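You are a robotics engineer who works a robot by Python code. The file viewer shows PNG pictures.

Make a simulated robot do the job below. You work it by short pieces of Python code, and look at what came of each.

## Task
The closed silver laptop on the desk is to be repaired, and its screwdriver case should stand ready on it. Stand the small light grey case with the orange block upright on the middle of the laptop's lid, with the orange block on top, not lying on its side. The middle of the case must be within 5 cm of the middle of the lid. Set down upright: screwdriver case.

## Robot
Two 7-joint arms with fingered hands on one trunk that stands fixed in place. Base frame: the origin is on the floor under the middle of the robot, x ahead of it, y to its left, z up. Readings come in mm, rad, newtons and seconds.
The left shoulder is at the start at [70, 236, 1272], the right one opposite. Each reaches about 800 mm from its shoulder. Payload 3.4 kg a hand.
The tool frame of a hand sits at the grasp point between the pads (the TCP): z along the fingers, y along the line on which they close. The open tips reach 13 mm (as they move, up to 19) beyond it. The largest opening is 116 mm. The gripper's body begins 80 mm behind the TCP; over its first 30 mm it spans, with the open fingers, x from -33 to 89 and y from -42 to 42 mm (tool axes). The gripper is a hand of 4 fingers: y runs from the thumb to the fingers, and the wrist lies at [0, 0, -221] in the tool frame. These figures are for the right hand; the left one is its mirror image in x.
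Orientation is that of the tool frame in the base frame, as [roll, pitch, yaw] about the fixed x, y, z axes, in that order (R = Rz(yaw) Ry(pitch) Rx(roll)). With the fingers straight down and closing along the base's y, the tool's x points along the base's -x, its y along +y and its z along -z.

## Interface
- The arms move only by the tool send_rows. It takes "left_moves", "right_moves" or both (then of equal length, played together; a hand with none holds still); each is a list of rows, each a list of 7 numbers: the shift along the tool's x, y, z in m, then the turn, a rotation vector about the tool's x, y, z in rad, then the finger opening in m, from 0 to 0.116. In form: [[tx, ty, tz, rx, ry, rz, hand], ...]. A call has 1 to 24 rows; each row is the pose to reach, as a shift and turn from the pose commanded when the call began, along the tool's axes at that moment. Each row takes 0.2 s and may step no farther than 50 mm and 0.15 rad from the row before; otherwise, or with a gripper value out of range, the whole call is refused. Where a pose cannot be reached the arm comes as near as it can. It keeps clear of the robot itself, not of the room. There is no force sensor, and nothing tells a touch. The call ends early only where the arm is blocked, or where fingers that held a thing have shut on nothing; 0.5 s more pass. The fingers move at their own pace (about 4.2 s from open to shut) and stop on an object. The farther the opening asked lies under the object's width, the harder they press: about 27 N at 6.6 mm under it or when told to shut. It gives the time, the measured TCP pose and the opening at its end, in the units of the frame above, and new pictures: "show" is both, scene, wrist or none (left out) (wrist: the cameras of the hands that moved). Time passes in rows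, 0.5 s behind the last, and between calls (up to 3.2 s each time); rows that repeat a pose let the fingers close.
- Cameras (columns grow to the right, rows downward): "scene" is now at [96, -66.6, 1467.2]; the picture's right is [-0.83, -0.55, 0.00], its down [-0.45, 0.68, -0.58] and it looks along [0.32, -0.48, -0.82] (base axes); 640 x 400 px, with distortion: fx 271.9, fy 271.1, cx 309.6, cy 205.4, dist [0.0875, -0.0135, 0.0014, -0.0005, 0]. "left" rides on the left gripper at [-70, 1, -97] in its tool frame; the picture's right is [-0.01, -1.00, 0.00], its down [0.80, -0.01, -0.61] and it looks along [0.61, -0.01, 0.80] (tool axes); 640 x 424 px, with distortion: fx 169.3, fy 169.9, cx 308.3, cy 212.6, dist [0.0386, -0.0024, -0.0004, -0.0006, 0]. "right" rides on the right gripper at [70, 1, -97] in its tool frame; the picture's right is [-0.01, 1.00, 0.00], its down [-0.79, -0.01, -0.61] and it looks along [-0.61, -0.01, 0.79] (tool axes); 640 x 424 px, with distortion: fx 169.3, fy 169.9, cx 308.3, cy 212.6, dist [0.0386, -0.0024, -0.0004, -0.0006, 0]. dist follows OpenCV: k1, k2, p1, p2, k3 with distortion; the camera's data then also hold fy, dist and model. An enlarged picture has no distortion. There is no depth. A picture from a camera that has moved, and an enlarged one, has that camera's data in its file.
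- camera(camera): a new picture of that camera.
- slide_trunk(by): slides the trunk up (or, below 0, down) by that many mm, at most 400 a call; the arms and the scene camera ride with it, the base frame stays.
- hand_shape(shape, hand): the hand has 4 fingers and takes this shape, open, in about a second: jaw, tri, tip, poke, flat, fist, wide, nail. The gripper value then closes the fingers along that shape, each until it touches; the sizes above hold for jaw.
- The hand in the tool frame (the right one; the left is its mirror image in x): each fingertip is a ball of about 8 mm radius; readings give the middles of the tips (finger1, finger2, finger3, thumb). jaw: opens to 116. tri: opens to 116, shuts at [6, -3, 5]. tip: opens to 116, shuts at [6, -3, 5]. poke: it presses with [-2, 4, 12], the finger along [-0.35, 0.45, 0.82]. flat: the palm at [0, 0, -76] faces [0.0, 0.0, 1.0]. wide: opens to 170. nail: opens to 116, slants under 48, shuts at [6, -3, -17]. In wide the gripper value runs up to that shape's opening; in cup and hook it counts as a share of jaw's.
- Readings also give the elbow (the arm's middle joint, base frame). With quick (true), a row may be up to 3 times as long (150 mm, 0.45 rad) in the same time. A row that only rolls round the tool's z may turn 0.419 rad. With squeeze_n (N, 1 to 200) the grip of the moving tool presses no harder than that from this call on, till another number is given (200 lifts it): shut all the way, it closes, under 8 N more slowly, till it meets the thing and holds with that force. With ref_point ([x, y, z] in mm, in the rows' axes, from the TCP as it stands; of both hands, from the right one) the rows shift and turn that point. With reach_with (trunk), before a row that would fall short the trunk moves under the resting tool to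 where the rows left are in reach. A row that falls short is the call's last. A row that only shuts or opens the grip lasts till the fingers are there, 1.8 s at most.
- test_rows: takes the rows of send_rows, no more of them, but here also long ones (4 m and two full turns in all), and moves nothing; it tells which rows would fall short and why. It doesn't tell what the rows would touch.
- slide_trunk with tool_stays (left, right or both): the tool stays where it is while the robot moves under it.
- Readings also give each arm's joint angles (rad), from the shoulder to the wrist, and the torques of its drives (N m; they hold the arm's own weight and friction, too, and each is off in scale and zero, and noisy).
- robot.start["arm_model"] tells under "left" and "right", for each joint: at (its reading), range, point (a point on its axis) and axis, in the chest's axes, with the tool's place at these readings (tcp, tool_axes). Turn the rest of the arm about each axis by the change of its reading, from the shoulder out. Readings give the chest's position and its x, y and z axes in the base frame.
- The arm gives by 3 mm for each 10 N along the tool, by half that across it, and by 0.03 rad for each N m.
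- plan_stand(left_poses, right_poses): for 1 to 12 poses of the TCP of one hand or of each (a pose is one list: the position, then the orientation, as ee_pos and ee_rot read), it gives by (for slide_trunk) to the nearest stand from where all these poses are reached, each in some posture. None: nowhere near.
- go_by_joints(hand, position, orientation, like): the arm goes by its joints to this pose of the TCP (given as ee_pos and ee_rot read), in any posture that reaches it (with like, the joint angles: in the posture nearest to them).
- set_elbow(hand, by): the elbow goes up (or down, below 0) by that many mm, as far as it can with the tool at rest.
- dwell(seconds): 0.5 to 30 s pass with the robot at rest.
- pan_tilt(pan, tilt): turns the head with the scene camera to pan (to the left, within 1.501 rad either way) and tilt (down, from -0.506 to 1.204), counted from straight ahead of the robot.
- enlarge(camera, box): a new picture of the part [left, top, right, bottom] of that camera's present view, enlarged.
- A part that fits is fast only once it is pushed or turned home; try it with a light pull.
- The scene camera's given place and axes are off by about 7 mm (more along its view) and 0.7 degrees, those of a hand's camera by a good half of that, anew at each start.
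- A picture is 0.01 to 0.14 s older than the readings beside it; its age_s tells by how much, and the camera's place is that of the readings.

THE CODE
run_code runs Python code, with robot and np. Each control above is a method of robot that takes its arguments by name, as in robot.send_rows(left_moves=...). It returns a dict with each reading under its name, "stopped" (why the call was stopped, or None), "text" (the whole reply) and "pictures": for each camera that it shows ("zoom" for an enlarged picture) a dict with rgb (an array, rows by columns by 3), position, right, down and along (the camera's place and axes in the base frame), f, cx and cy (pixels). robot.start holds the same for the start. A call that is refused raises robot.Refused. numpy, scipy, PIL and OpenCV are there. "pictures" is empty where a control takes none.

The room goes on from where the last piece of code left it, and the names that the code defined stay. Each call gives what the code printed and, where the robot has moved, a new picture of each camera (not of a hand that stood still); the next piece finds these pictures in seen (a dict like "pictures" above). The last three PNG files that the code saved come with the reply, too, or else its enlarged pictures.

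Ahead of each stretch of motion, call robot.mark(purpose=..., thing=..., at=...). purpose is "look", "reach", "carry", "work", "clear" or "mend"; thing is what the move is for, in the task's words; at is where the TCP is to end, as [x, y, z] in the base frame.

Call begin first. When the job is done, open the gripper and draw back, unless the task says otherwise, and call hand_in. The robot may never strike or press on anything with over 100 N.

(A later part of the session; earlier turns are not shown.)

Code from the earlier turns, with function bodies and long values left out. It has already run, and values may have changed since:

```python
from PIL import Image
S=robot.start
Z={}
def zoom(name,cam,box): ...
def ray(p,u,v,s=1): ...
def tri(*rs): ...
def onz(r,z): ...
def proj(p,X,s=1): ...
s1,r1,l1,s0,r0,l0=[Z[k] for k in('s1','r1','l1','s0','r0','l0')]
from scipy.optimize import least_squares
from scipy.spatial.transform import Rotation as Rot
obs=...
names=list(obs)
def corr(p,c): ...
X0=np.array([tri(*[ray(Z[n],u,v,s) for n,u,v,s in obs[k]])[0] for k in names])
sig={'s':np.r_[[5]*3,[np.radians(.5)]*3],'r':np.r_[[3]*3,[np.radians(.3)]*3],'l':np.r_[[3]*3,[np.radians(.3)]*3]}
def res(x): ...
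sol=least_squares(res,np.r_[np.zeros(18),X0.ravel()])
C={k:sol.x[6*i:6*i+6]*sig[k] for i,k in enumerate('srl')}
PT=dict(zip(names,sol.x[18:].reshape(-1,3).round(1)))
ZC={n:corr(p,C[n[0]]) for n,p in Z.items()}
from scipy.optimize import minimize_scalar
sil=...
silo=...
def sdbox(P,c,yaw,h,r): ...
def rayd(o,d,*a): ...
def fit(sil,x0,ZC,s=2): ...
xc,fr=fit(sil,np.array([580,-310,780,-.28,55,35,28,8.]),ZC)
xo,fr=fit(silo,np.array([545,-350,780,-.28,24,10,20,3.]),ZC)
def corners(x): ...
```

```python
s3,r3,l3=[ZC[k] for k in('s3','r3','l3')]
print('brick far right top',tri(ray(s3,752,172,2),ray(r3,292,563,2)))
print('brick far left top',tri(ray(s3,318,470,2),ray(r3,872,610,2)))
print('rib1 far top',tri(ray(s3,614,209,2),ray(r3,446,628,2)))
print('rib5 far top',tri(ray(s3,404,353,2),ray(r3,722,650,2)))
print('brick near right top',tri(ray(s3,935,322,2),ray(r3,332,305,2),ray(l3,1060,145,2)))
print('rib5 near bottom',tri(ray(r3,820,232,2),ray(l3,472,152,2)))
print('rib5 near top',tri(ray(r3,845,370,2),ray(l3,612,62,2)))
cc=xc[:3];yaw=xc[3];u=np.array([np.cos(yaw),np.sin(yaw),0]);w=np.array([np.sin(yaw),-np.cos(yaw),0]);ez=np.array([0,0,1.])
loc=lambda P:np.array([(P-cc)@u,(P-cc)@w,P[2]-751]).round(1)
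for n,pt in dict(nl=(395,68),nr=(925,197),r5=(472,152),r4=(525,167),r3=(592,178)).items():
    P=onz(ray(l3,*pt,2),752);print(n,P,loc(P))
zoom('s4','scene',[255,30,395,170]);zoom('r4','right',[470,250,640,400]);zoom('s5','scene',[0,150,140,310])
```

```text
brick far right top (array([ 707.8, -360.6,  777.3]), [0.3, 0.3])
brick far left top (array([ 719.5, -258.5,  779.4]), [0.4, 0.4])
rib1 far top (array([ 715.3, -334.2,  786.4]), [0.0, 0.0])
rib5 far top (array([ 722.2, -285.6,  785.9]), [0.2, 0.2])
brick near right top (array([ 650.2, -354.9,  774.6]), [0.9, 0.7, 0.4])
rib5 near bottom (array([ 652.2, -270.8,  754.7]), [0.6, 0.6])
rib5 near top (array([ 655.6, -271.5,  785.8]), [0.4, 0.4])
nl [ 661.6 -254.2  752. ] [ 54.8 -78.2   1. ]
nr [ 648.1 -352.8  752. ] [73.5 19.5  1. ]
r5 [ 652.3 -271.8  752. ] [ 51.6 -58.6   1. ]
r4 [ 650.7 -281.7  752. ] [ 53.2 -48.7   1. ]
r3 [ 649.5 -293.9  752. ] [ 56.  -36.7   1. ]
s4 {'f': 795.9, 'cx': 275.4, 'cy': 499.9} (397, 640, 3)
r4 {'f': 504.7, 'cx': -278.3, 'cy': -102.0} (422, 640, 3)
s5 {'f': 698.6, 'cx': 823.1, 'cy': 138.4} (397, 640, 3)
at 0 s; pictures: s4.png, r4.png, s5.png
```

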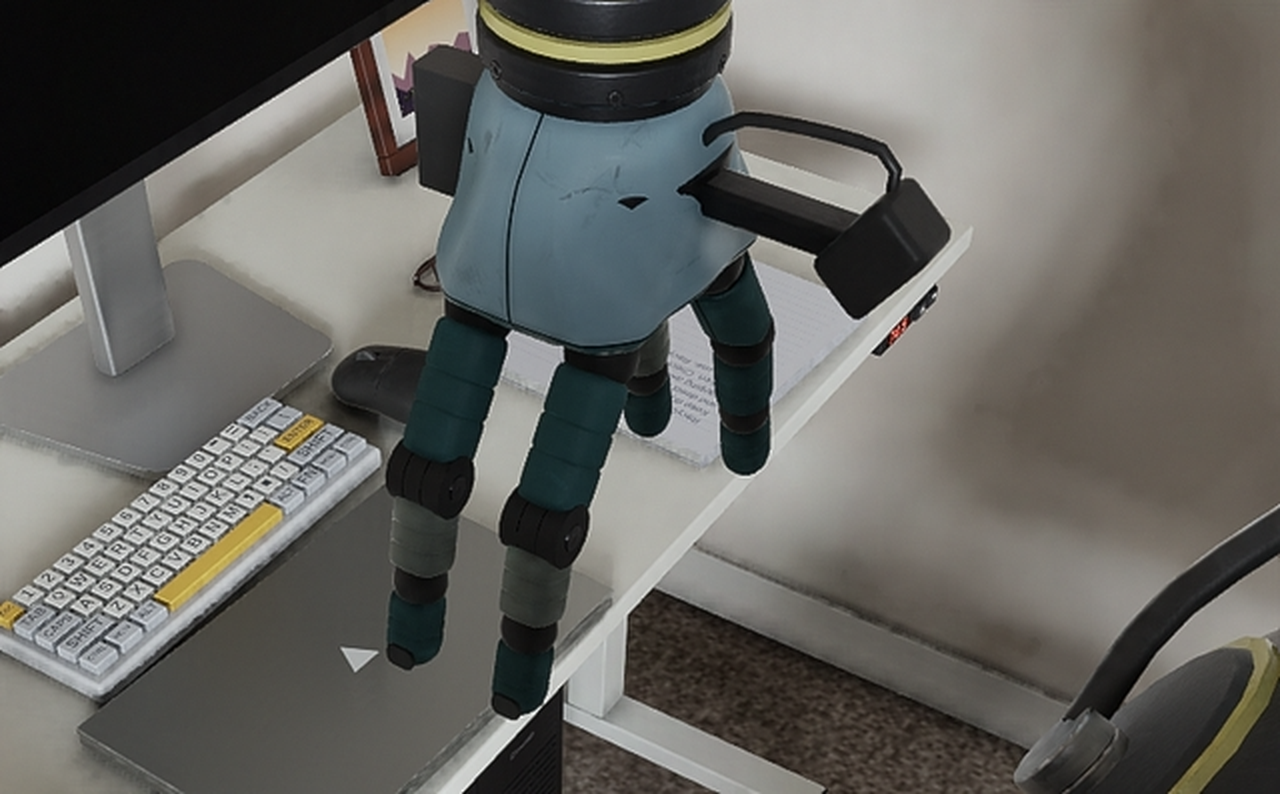

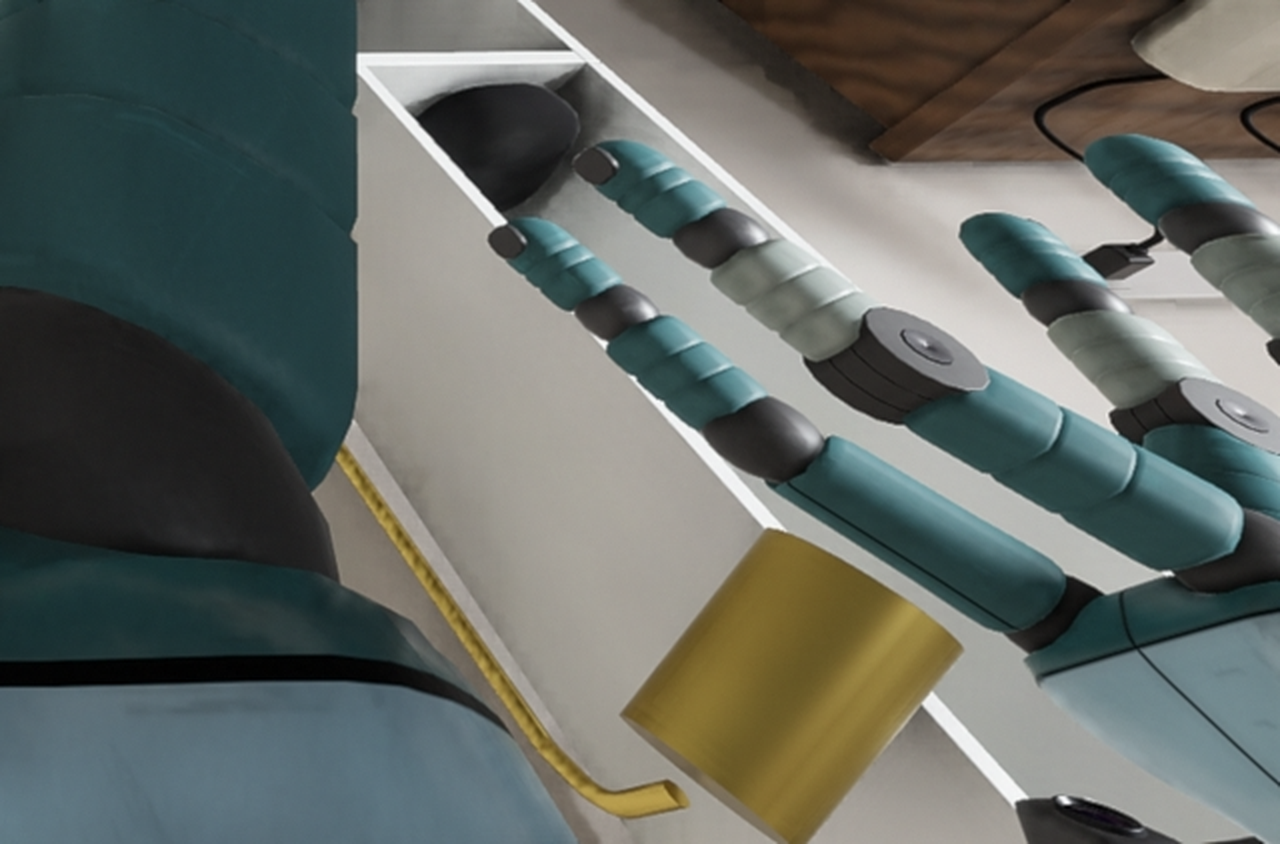

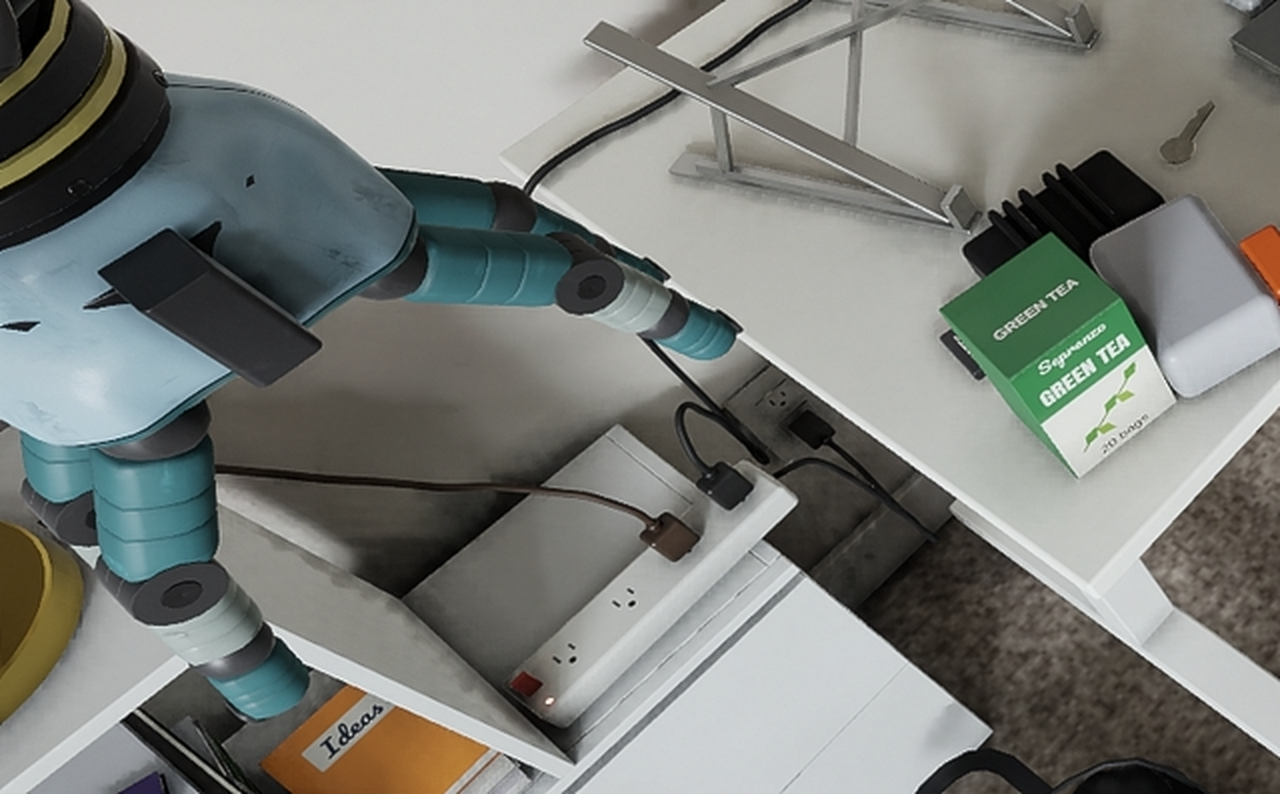

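```python
for n in('s4','r4','s5'):ZC[n]=corr(Z[n],C[n[0]])
def pose(r,h='right'):return np.array(r[h+'_ee_pos']),Rot.from_euler('xyz',r[h+'_ee_rot']).as_matrix()
def toolpt(p,uv,h,x):
    P,R=pose(S,h);o,d=ray(p,*uv,2);o=R.T@(o-P);d=R.T@d
    return (o+d*(x-o[0])/d[0]).round(1)
for x,pts in((19,[(520,690),(528,633),(543,528),(602,360)]),(-19,[(415,640),(420,582),(430,478),(475,320)])):
    print('R',[toolpt(ZC['s4'],q,'right',x) for q in pts])
for x,pts in((19,[(622,172),(720,237),(895,365),(1235,550)]),(-19,[(535,247),(617,313),(765,438),(1055,615)])):
    print('L',[toolpt(ZC['r4'],q,'left',x) for q in pts])
print('L s5',[toolpt(ZC['s5'],q,'left',19) for q in [(710,335),(665,312),(580,275),(395,268)]])
print('L s5',[toolpt(ZC['s5'],q,'left',19) for q in [(272,685),(238,655),(165,578),(155,425)]])
SC={k:corr(p,C[k[0]]) for k,p in S['pictures'].items()}
print('monitor low left',tri(ray(SC['scene'],163,106),ray(SC['right'],295,300)))
print('monitor low further',onz(ray(SC['scene'],290,30),900),onz(ray(SC['right'],102,305),900))
for k in ['A','B','C','D']:print(k,loc(PT[k]))
for P in [(707.8,-360.6,777.3),(719.5,-258.5,779.4),(715.3,-334.2,786.4),(650.2,-354.9,774.6),(722.2,-285.6,785.9)]:print(loc(np.array(P)))
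```

```text
R [array([19. , 63.6,  5.1]), array([ 19. ,  59.2, -12.6]), array([ 19. ,  51.7, -42.6]), array([ 19. ,  24.8, -76.5])]
R [array([-19. ,  61.8,   6.8]), array([-19. ,  57.3, -11.3]), array([-19. ,  49.5, -41.1]), array([-19. ,  26.2, -75.2])]
L [array([ 19. , -68.4,   7.2]), array([ 19. , -61. , -10.4]), array([ 19. , -52.5, -40. ]), array([ 19. , -26.1, -74. ])]
L [array([-19. , -65.8,   7.9]), array([-19. , -59.8, -10.4]), array([-19. , -51.8, -40.4]), array([-19. , -25.5, -74.8])]
L s5 [array([ 19. , -71.9,   7.6]), array([ 19. , -67.7, -10.3]), array([ 19. , -59.5, -39. ]), array([ 19. , -32.6, -73.4])]
L s5 [array([19. , 60.3,  7.5]), array([19. , 57.2, -7.4]), array([ 19. ,  48.6, -39.7]), array([ 19. ,  22. , -75.1])]
monitor low left (array([ 920.1, -458.9,  911.2]), [0.8, 0.8])
monitor low further [  911.8 -1142.4   900. ] [  941.7 -1221.8   900. ]
A [ 17.3 -49.8 107.1]
B [-45.6 -38.8 108.2]
C [ -57.4 -105.   107.7]
D [   5.7 -116.7  107.2]
[132.5   7.8  26.3]
[111.  -92.7  28.4]
[131.2 -19.6  35.4]
[76.2 20.8 23.6]
[122.2 -67.8  34.9]
at 0 s; pictures: none, as the robot has not moved
```

```python
a=np.radians(20)
def Rpick(a):
    tz=-ez*np.cos(a)-w*np.sin(a);tx=w*np.cos(a)-ez*np.sin(a)
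    return np.c_[tx,np.cross(tz,tx),tz]
def Rplace(a,az):
    d=np.array([np.cos(az),np.sin(az),0])
    tz=d*np.cos(a)-ez*np.sin(a);tx=ez*np.cos(a)+d*np.sin(a)
    return np.c_[tx,np.cross(tz,tx),tz]
eul=lambda R:list(Rot.from_matrix(R).as_euler('xyz'))
W=lambda uu,ww,h:np.r_[cc[:2],751]+uu*u+ww*w+h*ez
Pg=W(-21,2,30);Pp=np.array([620,-631,805.])
print(Rpick(a).round(2))
for az in(0,-20,-36,-50,-65):
    r=robot.plan_stand(right_poses=[list(W(0,2,42))+eul(Rpick(a)),list(Pp)+eul(Rplace(a,np.radians(az)))])
    print(az,r['text'])
zoom('r5','right',[20,0,400,190]);zoom('l5','left',[320,110,640,400]);zoom('r6','right',[420,160,640,424])
```

```text
[[-0.3  -0.95  0.11]
 [-0.89  0.32  0.32]
 [-0.34 -0.   -0.94]]
0 by: -300.0
-20 by: -300.0
-36 by: -300.0
-50 by: -300.0
-65 by: -300.0
r5 {'f': 303.7, 'cx': 477.1, 'cy': 364.5} (422, 640, 3)
l5 {'f': 255.0, 'cx': 176.1, 'cy': 151.7} (422, 640, 3)
r6 {'f': 285.5, 'cx': 120.5, 'cy': 86.6} (422, 640, 3)
at 0 s; pictures: scene, r5.png, l5.png, r6.png
```

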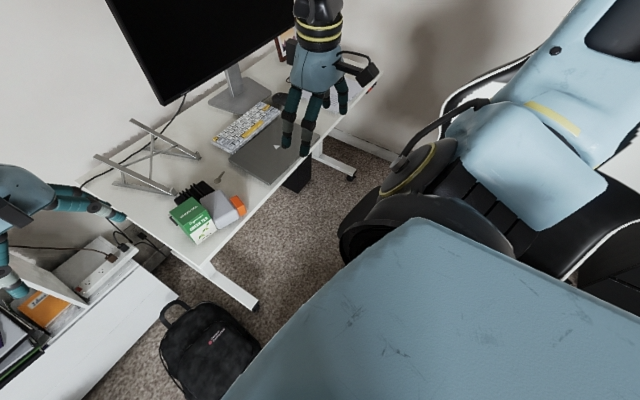

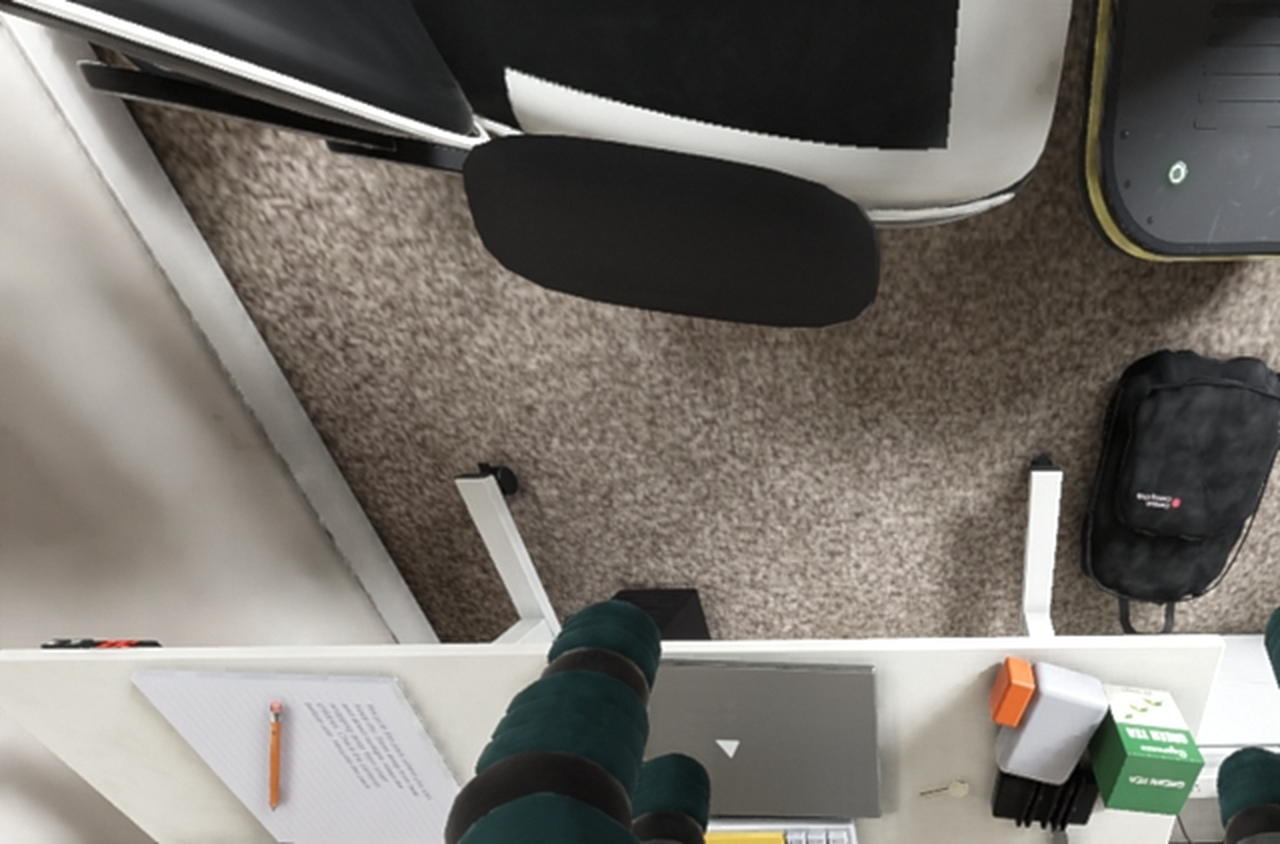

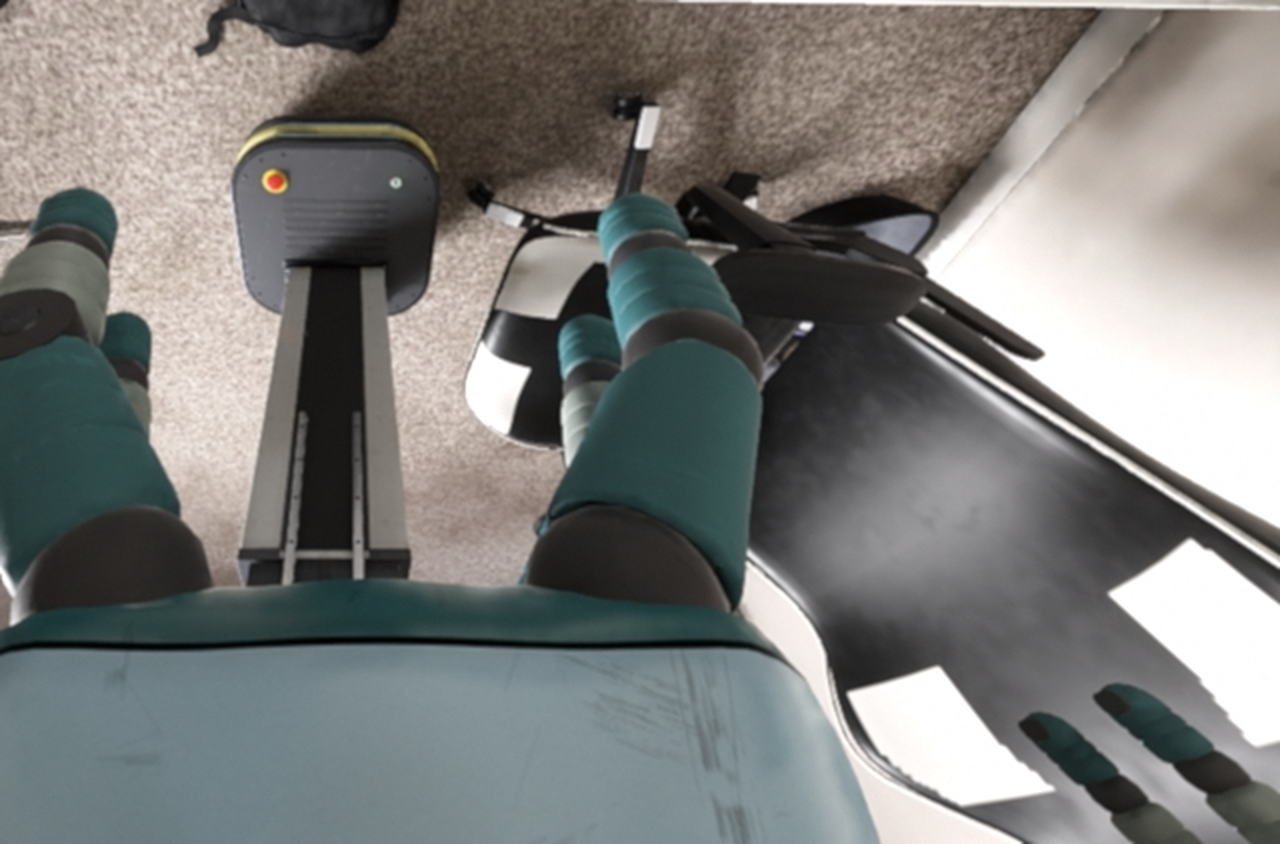

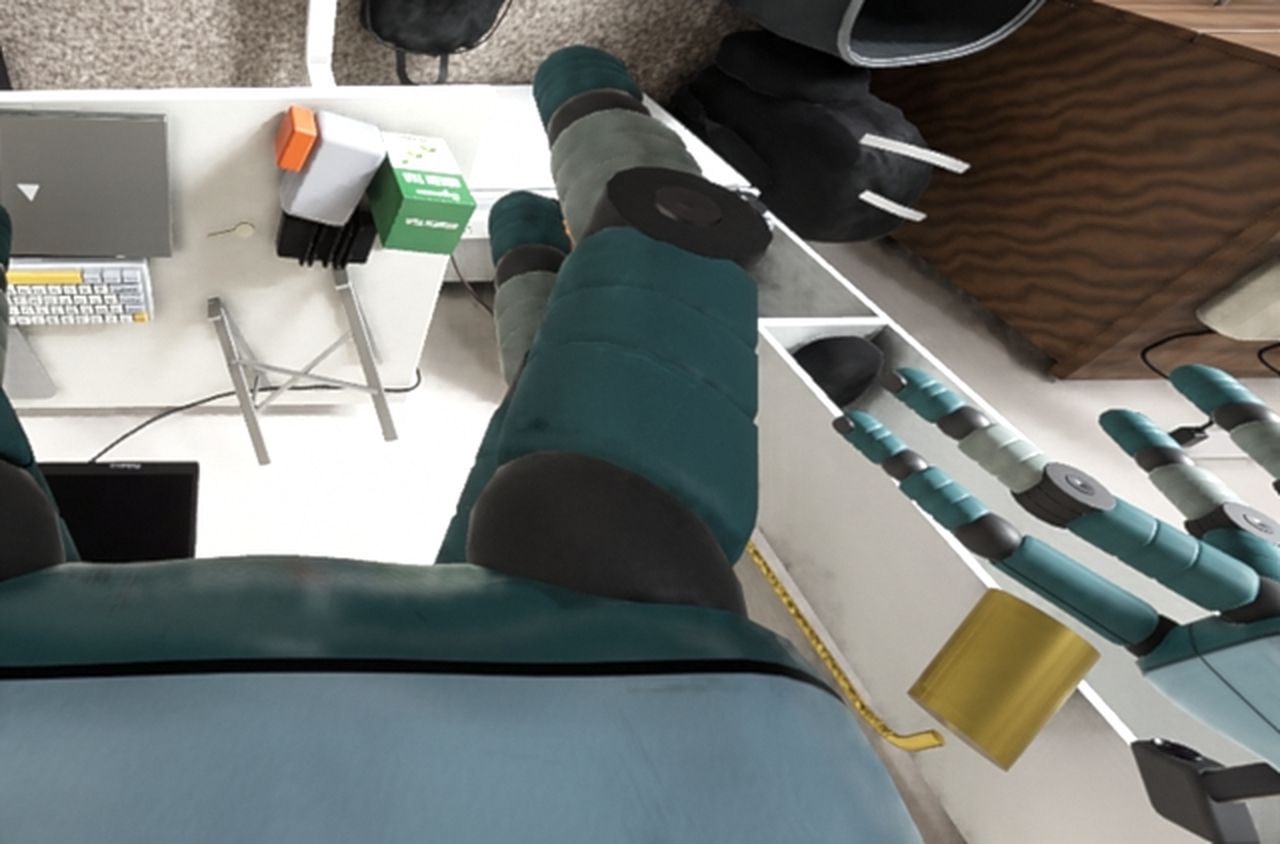

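```python
for n in('r5','l5','r6'):ZC[n]=corr(Z[n],C[n[0]])
print('lamp',tri(ray(ZC['r6'],960,730,2),ray(ZC['s5'],-30,630,2)))
print('armrest',tri(ray(ZC['r5'],878,260,2),ray(ZC['l5'],715,268,2)),tri(ray(ZC['r5'],465,180,2),ray(ZC['l5'],925,290,2)))
print('shelf',tri(ray(ZC['r4'],362,58,2),ray(ZC['s5'],230,622,2)))
M=S['arm_model']['right'];q0=np.array(M['at']);rng=np.array(M['range']);pts=np.array(M['point']);ax=np.array(M['axis']);ax/=np.linalg.norm(ax,axis=1)[:,None]
Rc=np.array(S['chest axes']).T;Pc=np.array(S['chest position'])
def fk(q,dz):
    R=np.eye(3);t=np.zeros(3);J=[]
    for i in range(7):
        J.append(R@pts[i]+t)
        Ri=Rot.from_rotvec(ax[i]*(q[i]-q0[i])).as_matrix();t=t+R@(pts[i]-Ri@pts[i]);R=R@Ri
    o=Pc+[0,0,dz]
    return Rc@(R@np.array(M['tcp'])+t)+o,Rc@R@np.array(M['tool_axes']).T,np.array(J)@Rc.T+o
def ik(P,R,dz,qs):
    def f(q):
        p,r,_=fk(q,dz);return np.r_[p-P,300*Rot.from_matrix(r@R.T).as_rotvec(),2*(q-qs)]
    s=least_squares(f,np.clip(qs,rng[:,0]+.03,rng[:,1]-.03),bounds=(rng[:,0]+.02,rng[:,1]-.02));return s.x,np.linalg.norm(s.fun[:6])
print(fk(q0,0)[:2])
def interp(P0,R0,P1,R1,t):
    return P0+(P1-P0)*t,Rot.from_rotvec(Rot.from_matrix(R1@R0.T).as_rotvec()*t).as_matrix()@R0
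for dz in(-230,-270,-300):
  q=q0.copy();P0,R0,_=fk(q,dz)
  for t in np.linspace(0,1,12):q,e=ik(*interp(P0,R0,W(0,2,42),Rpick(a),t),dz,q)
  print(dz,'pick',q.round(2),round(e,1),fk(q,dz)[2][3].round());qp=q
  for az in(0,-20,-36,-55):
    q=qp;em=0
    for t in np.linspace(0,1,14):
        P,R=interp(Pg,Rpick(a),Pp,Rplace(a,np.radians(az)),t);q,e=ik(P+ez*90*np.sin(np.pi*t),R,dz,q);em=max(em,e)
    print('  ',az,q.round(2),round(em,1),fk(q,dz)[2][[3,5]].round().tolist())
```

```text
lamp (array([ 602.2,   19.9, 1141. ]), [80.2, 80.2])
armrest (array([ 232.4, -457.3,  708.4]), [7.5, 7.5]) (array([ 190.7, -740.1,  693.2]), [13.5, 13.5])
shelf (array([671. ,  71.1, 921. ]), [13.1, 13.1])
(array([ 303.37442, -398.78448, 1153.77111]), array([[-1.00000647e+00,  3.96010000e-04,  9.99620000e-04],
       [ 4.04650000e-04,  1.00000281e+00, -4.00620000e-04],
       [-9.99700000e-04, -4.00420000e-04, -1.00000936e+00]]))
-230 pick [-1.13  2.43  0.59  1.16 -0.57  1.01  0.29] 0.0 [ 277. -402. 1113.]
   0 [-1.13  2.13  0.    1.04 -1.62 -0.62 -0.78] 17.8 [[212.0, -468.0, 1078.0], [403.0, -619.0, 893.0]]
   -20 [-1.13  1.83  0.62  1.3  -2.84  0.19  0.07] 42.7 [[156.0, -496.0, 1057.0], [425.0, -561.0, 928.0]]
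   -36 [-1.13  2.24  0.25  1.25 -2.84  0.56  0.73] 28.3 [[239.0, -447.0, 1091.0], [472.0, -499.0, 901.0]]
   -55 [-1.13  2.53  0.    1.28 -2.47  0.74  0.93] 16.9 [[284.0, -394.0, 1111.0], [488.0, -460.0, 895.0]]
-270 pick [-1.08  2.39  0.68  1.17 -0.67  1.1   0.36] 0.0 [ 267. -410. 1082.]
   0 [-1.13  1.76  0.7   1.15 -0.    0.27 -2.98] 32.0 [[142.0, -501.0, 1012.0], [406.0, -616.0, 912.0]]
   -20 [-1.13  1.79  0.7   1.31 -2.84  0.2   0.  ] 20.6 [[148.0, -499.0, 1015.0], [425.0, -562.0, 903.0]]
   -36 [-1.13  1.97  0.6   1.34 -2.84  0.59  0.3 ] 15.6 [[188.0, -482.0, 1032.0], [460.0, -509.0, 896.0]]
   -55 [-1.09  2.5   0.04  1.25 -2.42  0.75  0.81] 0.0 [[278.0, -398.0, 1079.0], [501.0, -461.0, 881.0]]
-300 pick [-1.02  2.4   0.67  1.17 -0.65  1.16  0.37] 0.0 [ 263. -408. 1065.]
   0 [-1.13  1.77  0.74  1.11 -0.01  0.31 -2.98] 16.1 [[144.0, -500.0, 984.0], [409.0, -623.0, 896.0]]
   -20 [-1.13  1.76  0.76  1.34 -2.84  0.22 -0.04] 4.8 [[142.0, -501.0, 983.0], [425.0, -561.0, 886.0]]
   -36 [-1.13  1.88  0.72  1.39 -2.84  0.62  0.17] 4.8 [[170.0, -491.0, 996.0], [454.0, -509.0, 886.0]]
   -55 [-0.99  2.48  0.04  1.3  -2.39  0.76  0.72] 0.0 [[267.0, -402.0, 1067.0], [501.0, -461.0, 881.0]]
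at 0 s; pictures: none, as the robot has not moved
```

```python
o,d=ray(ZC['r4'],790,680,2)
for t in(400,500,600,700,800,900):
    P=o+d*t;print(t,P.round(),proj(SC['scene'],P).round(),proj(SC['left'],P).round())
o1,d1=ray(ZC['r4'],770,530,2);o2,d2=ray(ZC['r4'],960,648,2);print('ang',np.arccos(d1@d2))
print('cab corner',tri(ray(SC['scene'],179,296),ray(ZC['r6'],330,86,2)))
for t in(500,600,700,800,900,1000):
    o,d=ray(ZC['s5'],30,620,2);P=o+d*t;print(P.round(),proj(SC['right'],P).round())
for aa in(20,25,30):
 for dz in(-280,-300):
  A=np.radians(aa)
  q=q0.copy();P0,R0,_=fk(q,dz)
  for t in np.linspace(0,1,12):q,e=ik(*interp(P0,R0,W(0,2,42),Rpick(A),t),dz,q)
  qp=q
  for az in(-45,-55,-65):
    q=qp;em=0
    for t in np.linspace(0,1,14):
        P,R=interp(Pg,Rpick(A),Pp,Rplace(A,np.radians(az)),t);q,e=ik(P+ez*90*np.sin(np.pi*t),R,dz,q);em=max(em,e)
    print(aa,dz,az,q.round(2),round(em,1),fk(q,dz)[2][[3,5]].round().tolist())
```

```text
400 [ 513. -119. 1190.] [[ 70. 156.]] [[671. 330.]]
500 [ 583.  -49. 1176.] [[-12. 174.]] [[ 563. -318.]]
600 [ 652.   21. 1161.] [[-99. 192.]] [[-267. -921.]]
700 [ 722.   91. 1147.] [[-186.  212.]] [[699. 754.]]
800 [ 792.  161. 1133.] [[-268.  233.]] [[733. 731.]]
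900 [ 862.  231. 1119.] [[-337.  252.]] [[738. 705.]]
ang 0.06187792884737026
cab corner (array([1270. ,  -73.8, -659. ]), [5.7, 5.7])
[ 477.   38. 1153.] [[688. 328.]]
[ 552.   59. 1090.] [[576. 303.]]
[ 628.   80. 1028.] [[519. 290.]]
[703. 101. 966.] [[484. 283.]]
[779. 122. 904.] [[462. 278.]]
[854. 143. 842.] [[445. 274.]]
20 -280 -45 [-0.99  2.28  0.15  1.35 -2.74  0.7   0.74] 0.0 [[237.0, -440.0, 1069.0], [473.0, -484.0, 881.0]]
20 -280 -55 [-1.05  2.5   0.04  1.27 -2.41  0.76  0.78] 0.0 [[274.0, -400.0, 1075.0], [501.0, -461.0, 881.0]]
20 -280 -65 [-1.13  2.55  0.12  1.16 -2.17  0.88  0.65] 4.4 [[288.0, -387.0, 1064.0], [528.0, -442.0, 884.0]]
20 -300 -45 [-0.92  2.27  0.14  1.38 -2.7   0.69  0.67] 0.0 [[228.0, -443.0, 1058.0], [473.0, -484.0, 881.0]]
20 -300 -55 [-0.99  2.48  0.04  1.3  -2.39  0.76  0.72] 0.0 [[267.0, -402.0, 1067.0], [501.0, -461.0, 881.0]]
20 -300 -65 [-1.1   2.55  0.12  1.16 -2.15  0.89  0.6 ] 0.0 [[286.0, -386.0, 1051.0], [532.0, -442.0, 881.0]]
25 -280 -45 [-0.96  2.26  0.18  1.33 -2.58  0.63  0.54] 0.0 [[231.0, -444.0, 1071.0], [478.0, -489.0, 899.0]]
25 -280 -55 [-1.02  2.46  0.08  1.25 -2.29  0.7   0.61] 0.0 [[267.0, -406.0, 1080.0], [505.0, -467.0, 899.0]]
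25 -280 -65 [-1.12  2.55  0.13  1.11 -2.03  0.82  0.52] 0.0 [[288.0, -386.0, 1065.0], [535.0, -449.0, 899.0]]
25 -300 -45 [-0.89  2.25  0.17  1.35 -2.53  0.63  0.47] 0.0 [[223.0, -446.0, 1060.0], [478.0, -489.0, 899.0]]
25 -300 -55 [-0.96  2.45  0.07  1.27 -2.26  0.7   0.55] 0.0 [[260.0, -408.0, 1071.0], [505.0, -467.0, 899.0]]
25 -300 -65 [-1.07  2.55  0.11  1.14 -2.01  0.82  0.48] 0.0 [[283.0, -387.0, 1058.0], [535.0, -449.0, 899.0]]
30 -280 -45 [-0.94  2.25  0.2   1.29 -2.37  0.57  0.33] 0.0 [[229.0, -445.0, 1074.0], [484.0, -495.0, 916.0]]
30 -280 -55 [-1.    2.44  0.1   1.22 -2.12  0.64  0.42] 0.0 [[263.0, -410.0, 1082.0], [510.0, -474.0, 916.0]]
30 -280 -65 [-1.1   2.55  0.11  1.08 -1.87  0.76  0.37] 0.0 [[286.0, -387.0, 1070.0], [539.0, -457.0, 916.0]]
30 -300 -45 [-0.87  2.25  0.18  1.31 -2.31  0.58  0.26] 0.0 [[223.0, -445.0, 1064.0], [484.0, -495.0, 916.0]]
30 -300 -55 [-0.94  2.44  0.09  1.24 -2.08  0.66  0.36] 0.0 [[256.0, -411.0, 1073.0], [510.0, -474.0, 916.0]]
30 -300 -65 [-1.04  2.55  0.1   1.1  -1.85  0.77  0.33] 0.0 [[281.0, -387.0, 1062.0], [539.0, -457.0, 916.0]]
at 0 s; pictures: none, as the robot has not moved
```

```python
robot.mark(purpose='reach',thing='screwdriver case',at=[float(v) for v in W(-4,2,42)])
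r=robot.slide_trunk(by=-290);print(r['text'])
```

```text
time: 4.0
left_ee_pos: [489.2, -30.3, 816.1]
left_ee_rot: [3.14, -0.003, -3.141]
left_gripper_width: 115.8
left_shape: jaw
left_fingertips: [[-19.3, 65.5, 4.7], [18.9, 66.1, 4.6], [19.8, -65.8, 5.4], [-18.9, -66.5, 5.2]]
left_joint angles: [1.813, 0.106, -1.716, 1.278, -1.306, 1.531, -0.422]
left_joint torques: [11.66, -0.34, 6.95, -1.15, -0.12, 0.18, -0.18]
left_elbow: [336.3, 236.0, 1046.6]
right_ee_pos: [305.0, -399.9, 862.5]
right_ee_rot: [3.138, -0.003, -3.14]
right_gripper_width: 115.9
right_shape: jaw
right_fingertips: [[19.3, 66.3, 5.3], [-18.6, 65.9, 5.5], [-19.6, -65.5, 5.3], [18.2, -65.7, 5.1]]
right_joint angles: [0.464, 2.358, -0.45, 2.241, -0.925, 1.272, 1.778]
right_joint torques: [2.65, 5.79, 4.83, -3.08, -0.15, 0.26, 0.06]
right_elbow: [11.0, -436.7, 1157.8]
trunk travel left (down, up): [-489.0, 451.0]
chest position: [2.8, -1.0, 981.9]
chest axes: [[1.0, 0.0, -0.0021], [0.0, 1.0, 0.0014], [0.0021, -0.0014, 1.0]]
head pan, tilt: [-0.984, 0.951]
at 4 s; pictures: scene, right, left
```

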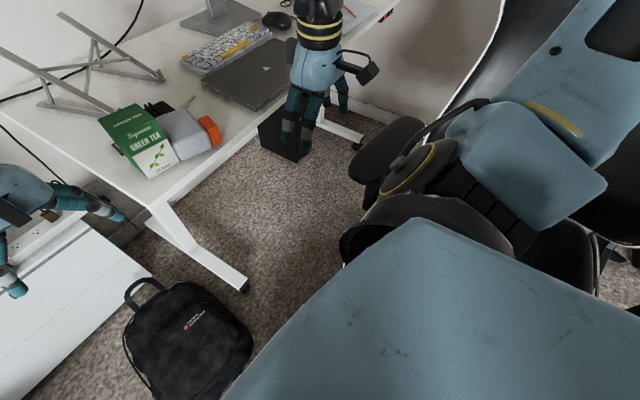

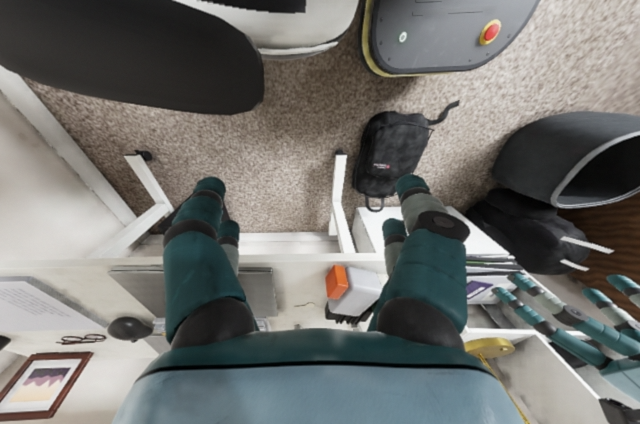

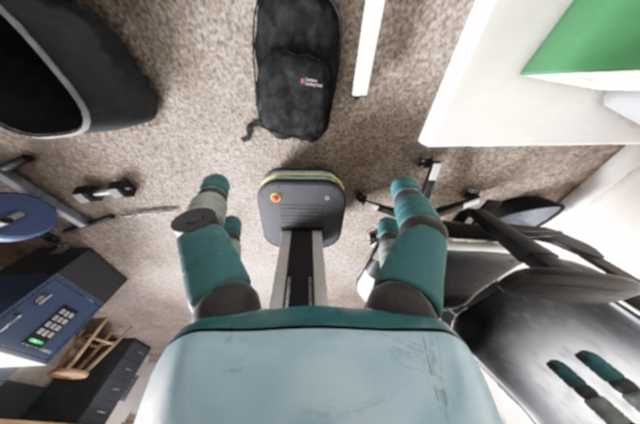

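```python
last=r
def mkrows(P0,R0,poses):
    return [[float(v) for v in np.r_[R0.T@(P-P0)/1000,Rot.from_matrix(R0.T@R).as_rotvec(),g/1000]] for P,R,g in poses]
P0,R0=pose(last)
a=np.radians(22)
for az in(-45,-55):
    Rp=Rplace(a,np.radians(az))
    ps=[(W(-4,20,100),Rpick(a),116),(W(-4,2,42),Rpick(a),116),(Pg,Rpick(a),116),(Pg+ez*70+w*30,Rpick(a),116),(Pp+ez*50,Rp,116),(Pp,Rp,116),(Pp-Rp[:,2]*90+ez*40,Rp,116)]
    print(robot.test_rows(right_moves=mkrows(P0,R0,ps))['text'])
zoom('s6','scene',[95,85,235,185]);zoom('r7','right',[290,250,400,330]);zoom('s7','scene',[175,10,325,125])
```

```text
every row is in reach
right fingertips at the last pose, as now bent (base frame): [[522.0, -627.0, 897.0], [512.0, -617.0, 862.0], [606.0, -524.0, 861.0], [616.0, -534.0, 897.0]]
every row is in reach
right fingertips at the last pose, as now bent (base frame): [[524.0, -610.0, 897.0], [516.0, -598.0, 861.0], [625.0, -523.0, 862.0], [633.0, -535.0, 897.0]]
s6 {'f': 1094.0, 'cx': 879.3, 'cy': 476.3} (397, 640, 3)
r7 {'f': 915.0, 'cx': 124.1, 'cy': -199.5} (422, 640, 3)
s7 {'f': 978.0, 'cx': 528.2, 'cy': 680.0} (397, 640, 3)
at 4 s; pictures: scene, s6.png, r7.png, s7.png
```

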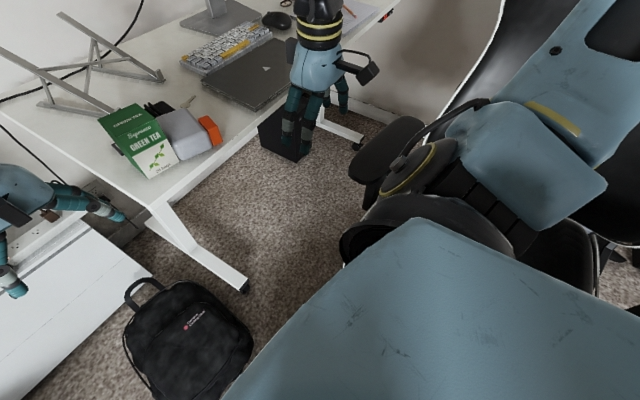

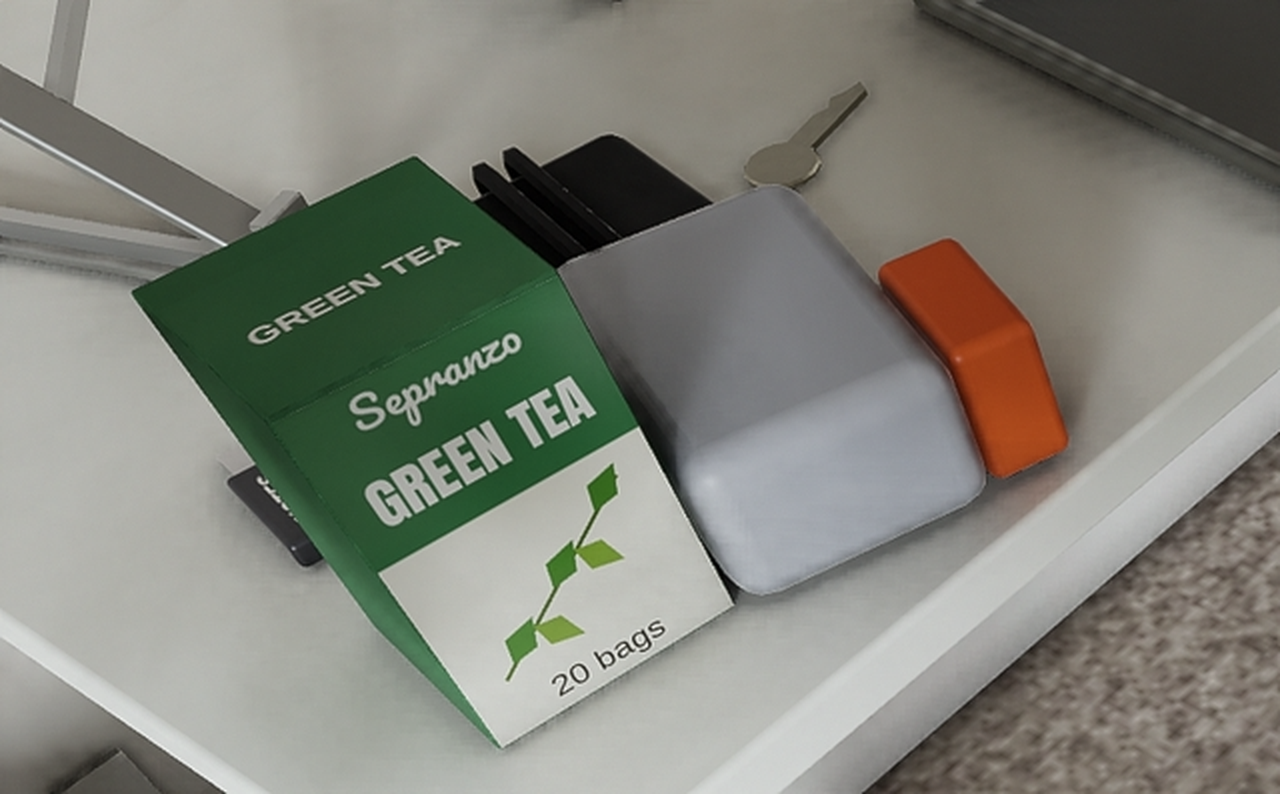

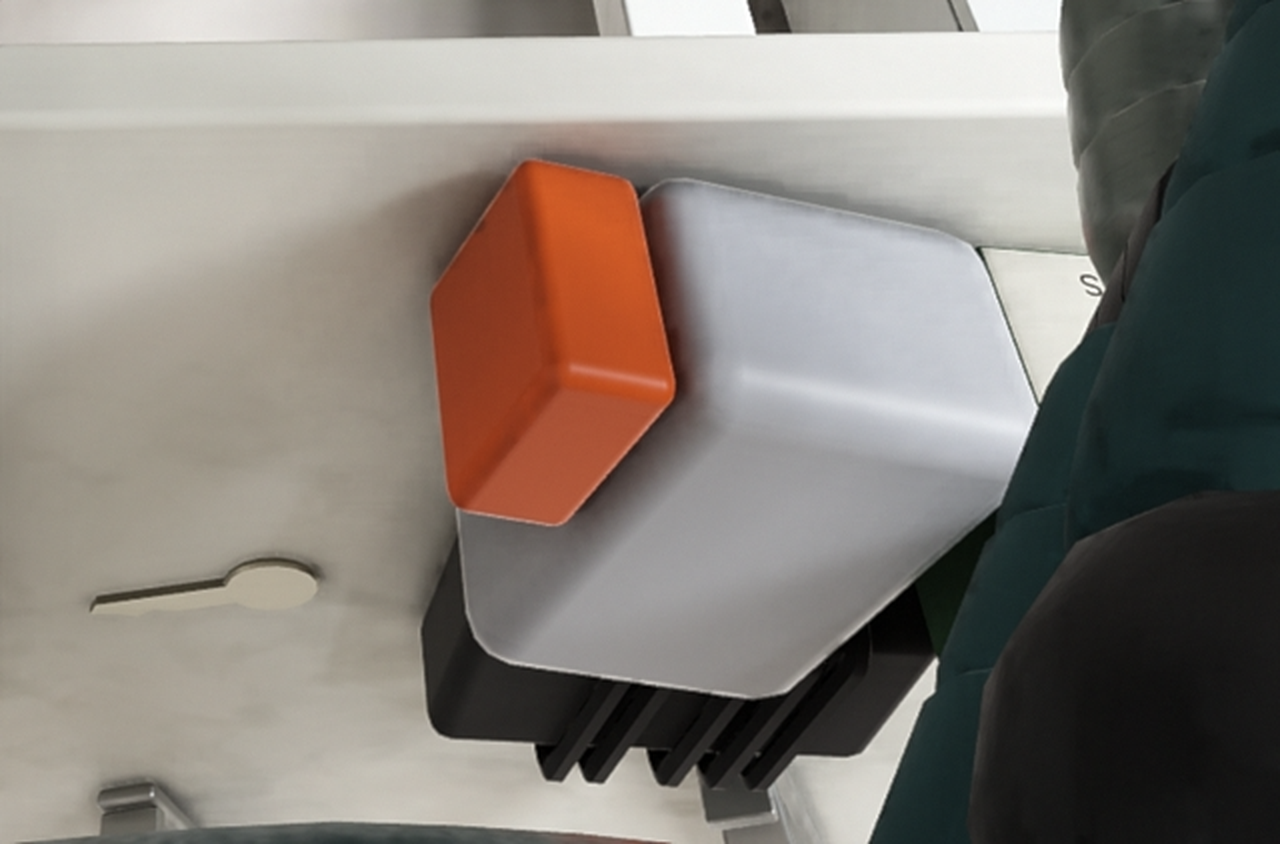

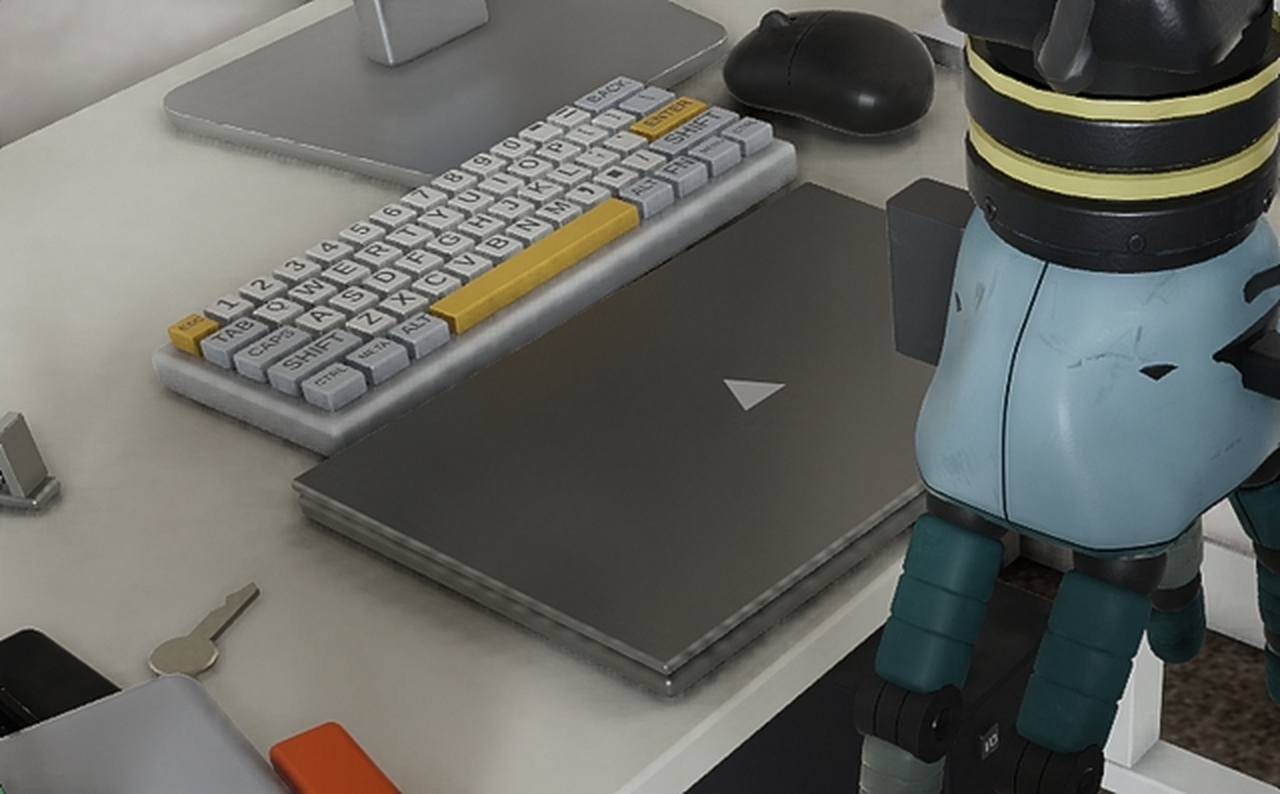

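```python
def ss(t):return t*t*(3-2*t)
r=robot.hand_shape(shape='wide',hand='right');print(r['right_fingertips'],r['right_gripper_width'],r['right_ee_pos'],r['right_ee_rot'])
P0,R0=pose(r)
Ppre=W(-4,22,92);n=14
ps=[]
for i in range(1,n+1):
    t=0.35*i/n+0.65*ss(i/n);P,R=interp(P0,R0,Ppre,Rpick(a),t);ps.append((P+ez*8*np.sin(np.pi*t),R,126))
rows=mkrows(P0,R0,ps)
last=robot.send_rows(right_moves=rows);print(last['text']);cmd=(ps[-1][0],ps[-1][1])
print(loc(pose(last)[0]),Rot.from_matrix(pose(last)[1]@Rpick(a).T).as_rotvec())
zoom('r8','right',[170,90,450,330]);zoom('s8','scene',[95,60,255,185])
```

```text
[[19.5, 92.7, -13.0], [-19.2, 92.7, -12.8], [-19.1, -93.1, -12.5], [18.8, -93.5, -13.2]] 167.6 [306.7, -400.2, 862.3] [3.138, -0.003, -3.14]
time: 9.0
left_ee_pos: [489.8, -29.8, 816.1]
left_ee_rot: [3.14, -0.003, -3.141]
left_gripper_width: 115.8
left_shape: jaw
left_fingertips: [[-19.3, 65.5, 4.7], [18.9, 66.1, 4.6], [19.8, -65.8, 5.4], [-18.9, -66.5, 5.2]]
left_joint angles: [1.813, 0.108, -1.716, 1.283, -1.307, 1.529, -0.419]
left_joint torques: [11.94, -0.05, 6.59, -1.18, -0.04, 0.17, -0.24]
left_elbow: [336.3, 236.0, 1046.6]
right_ee_pos: [571.0, -331.2, 845.3]
right_ee_rot: [-3.138, 0.385, -1.893]
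right_gripper_width: 127.1
right_shape: wide
right_fingertips: [[19.3, 69.8, 2.5], [-19.0, 69.8, 2.1], [-18.6, -70.2, 2.1], [19.5, -71.2, 2.0]]
right_joint angles: [-0.887, 2.327, 0.639, 1.215, -0.642, 1.234, 0.361]
right_joint torques: [11.29, 3.44, 5.71, -2.21, 0.11, 0.04, 0.07]
right_elbow: [237.4, -422.6, 1092.0]
right joints allow a turn about the tool's z of: [2.793, -3.491]
trunk travel left (down, up): [-489.0, 451.0]
chest position: [3.4, -1.3, 982.4]
chest axes: [[1.0, 0.0, -0.0032], [0.0, 1.0, 0.0014], [0.0032, -0.0014, 1.0]]
head pan, tilt: [-0.984, 0.951]
[-6.5 23.7 94.3] [-8.56218920e-05 -3.48422821e-03  1.93774213e-03]
r8 {'f': 304.4, 'cx': 316.7, 'cy': 215.3} (422, 640, 3)
s8 {'f': 879.7, 'cx': 737.7, 'cy': 460.7} (397, 640, 3)
at 9 s; pictures: scene, right, r8.png, s8.png
```

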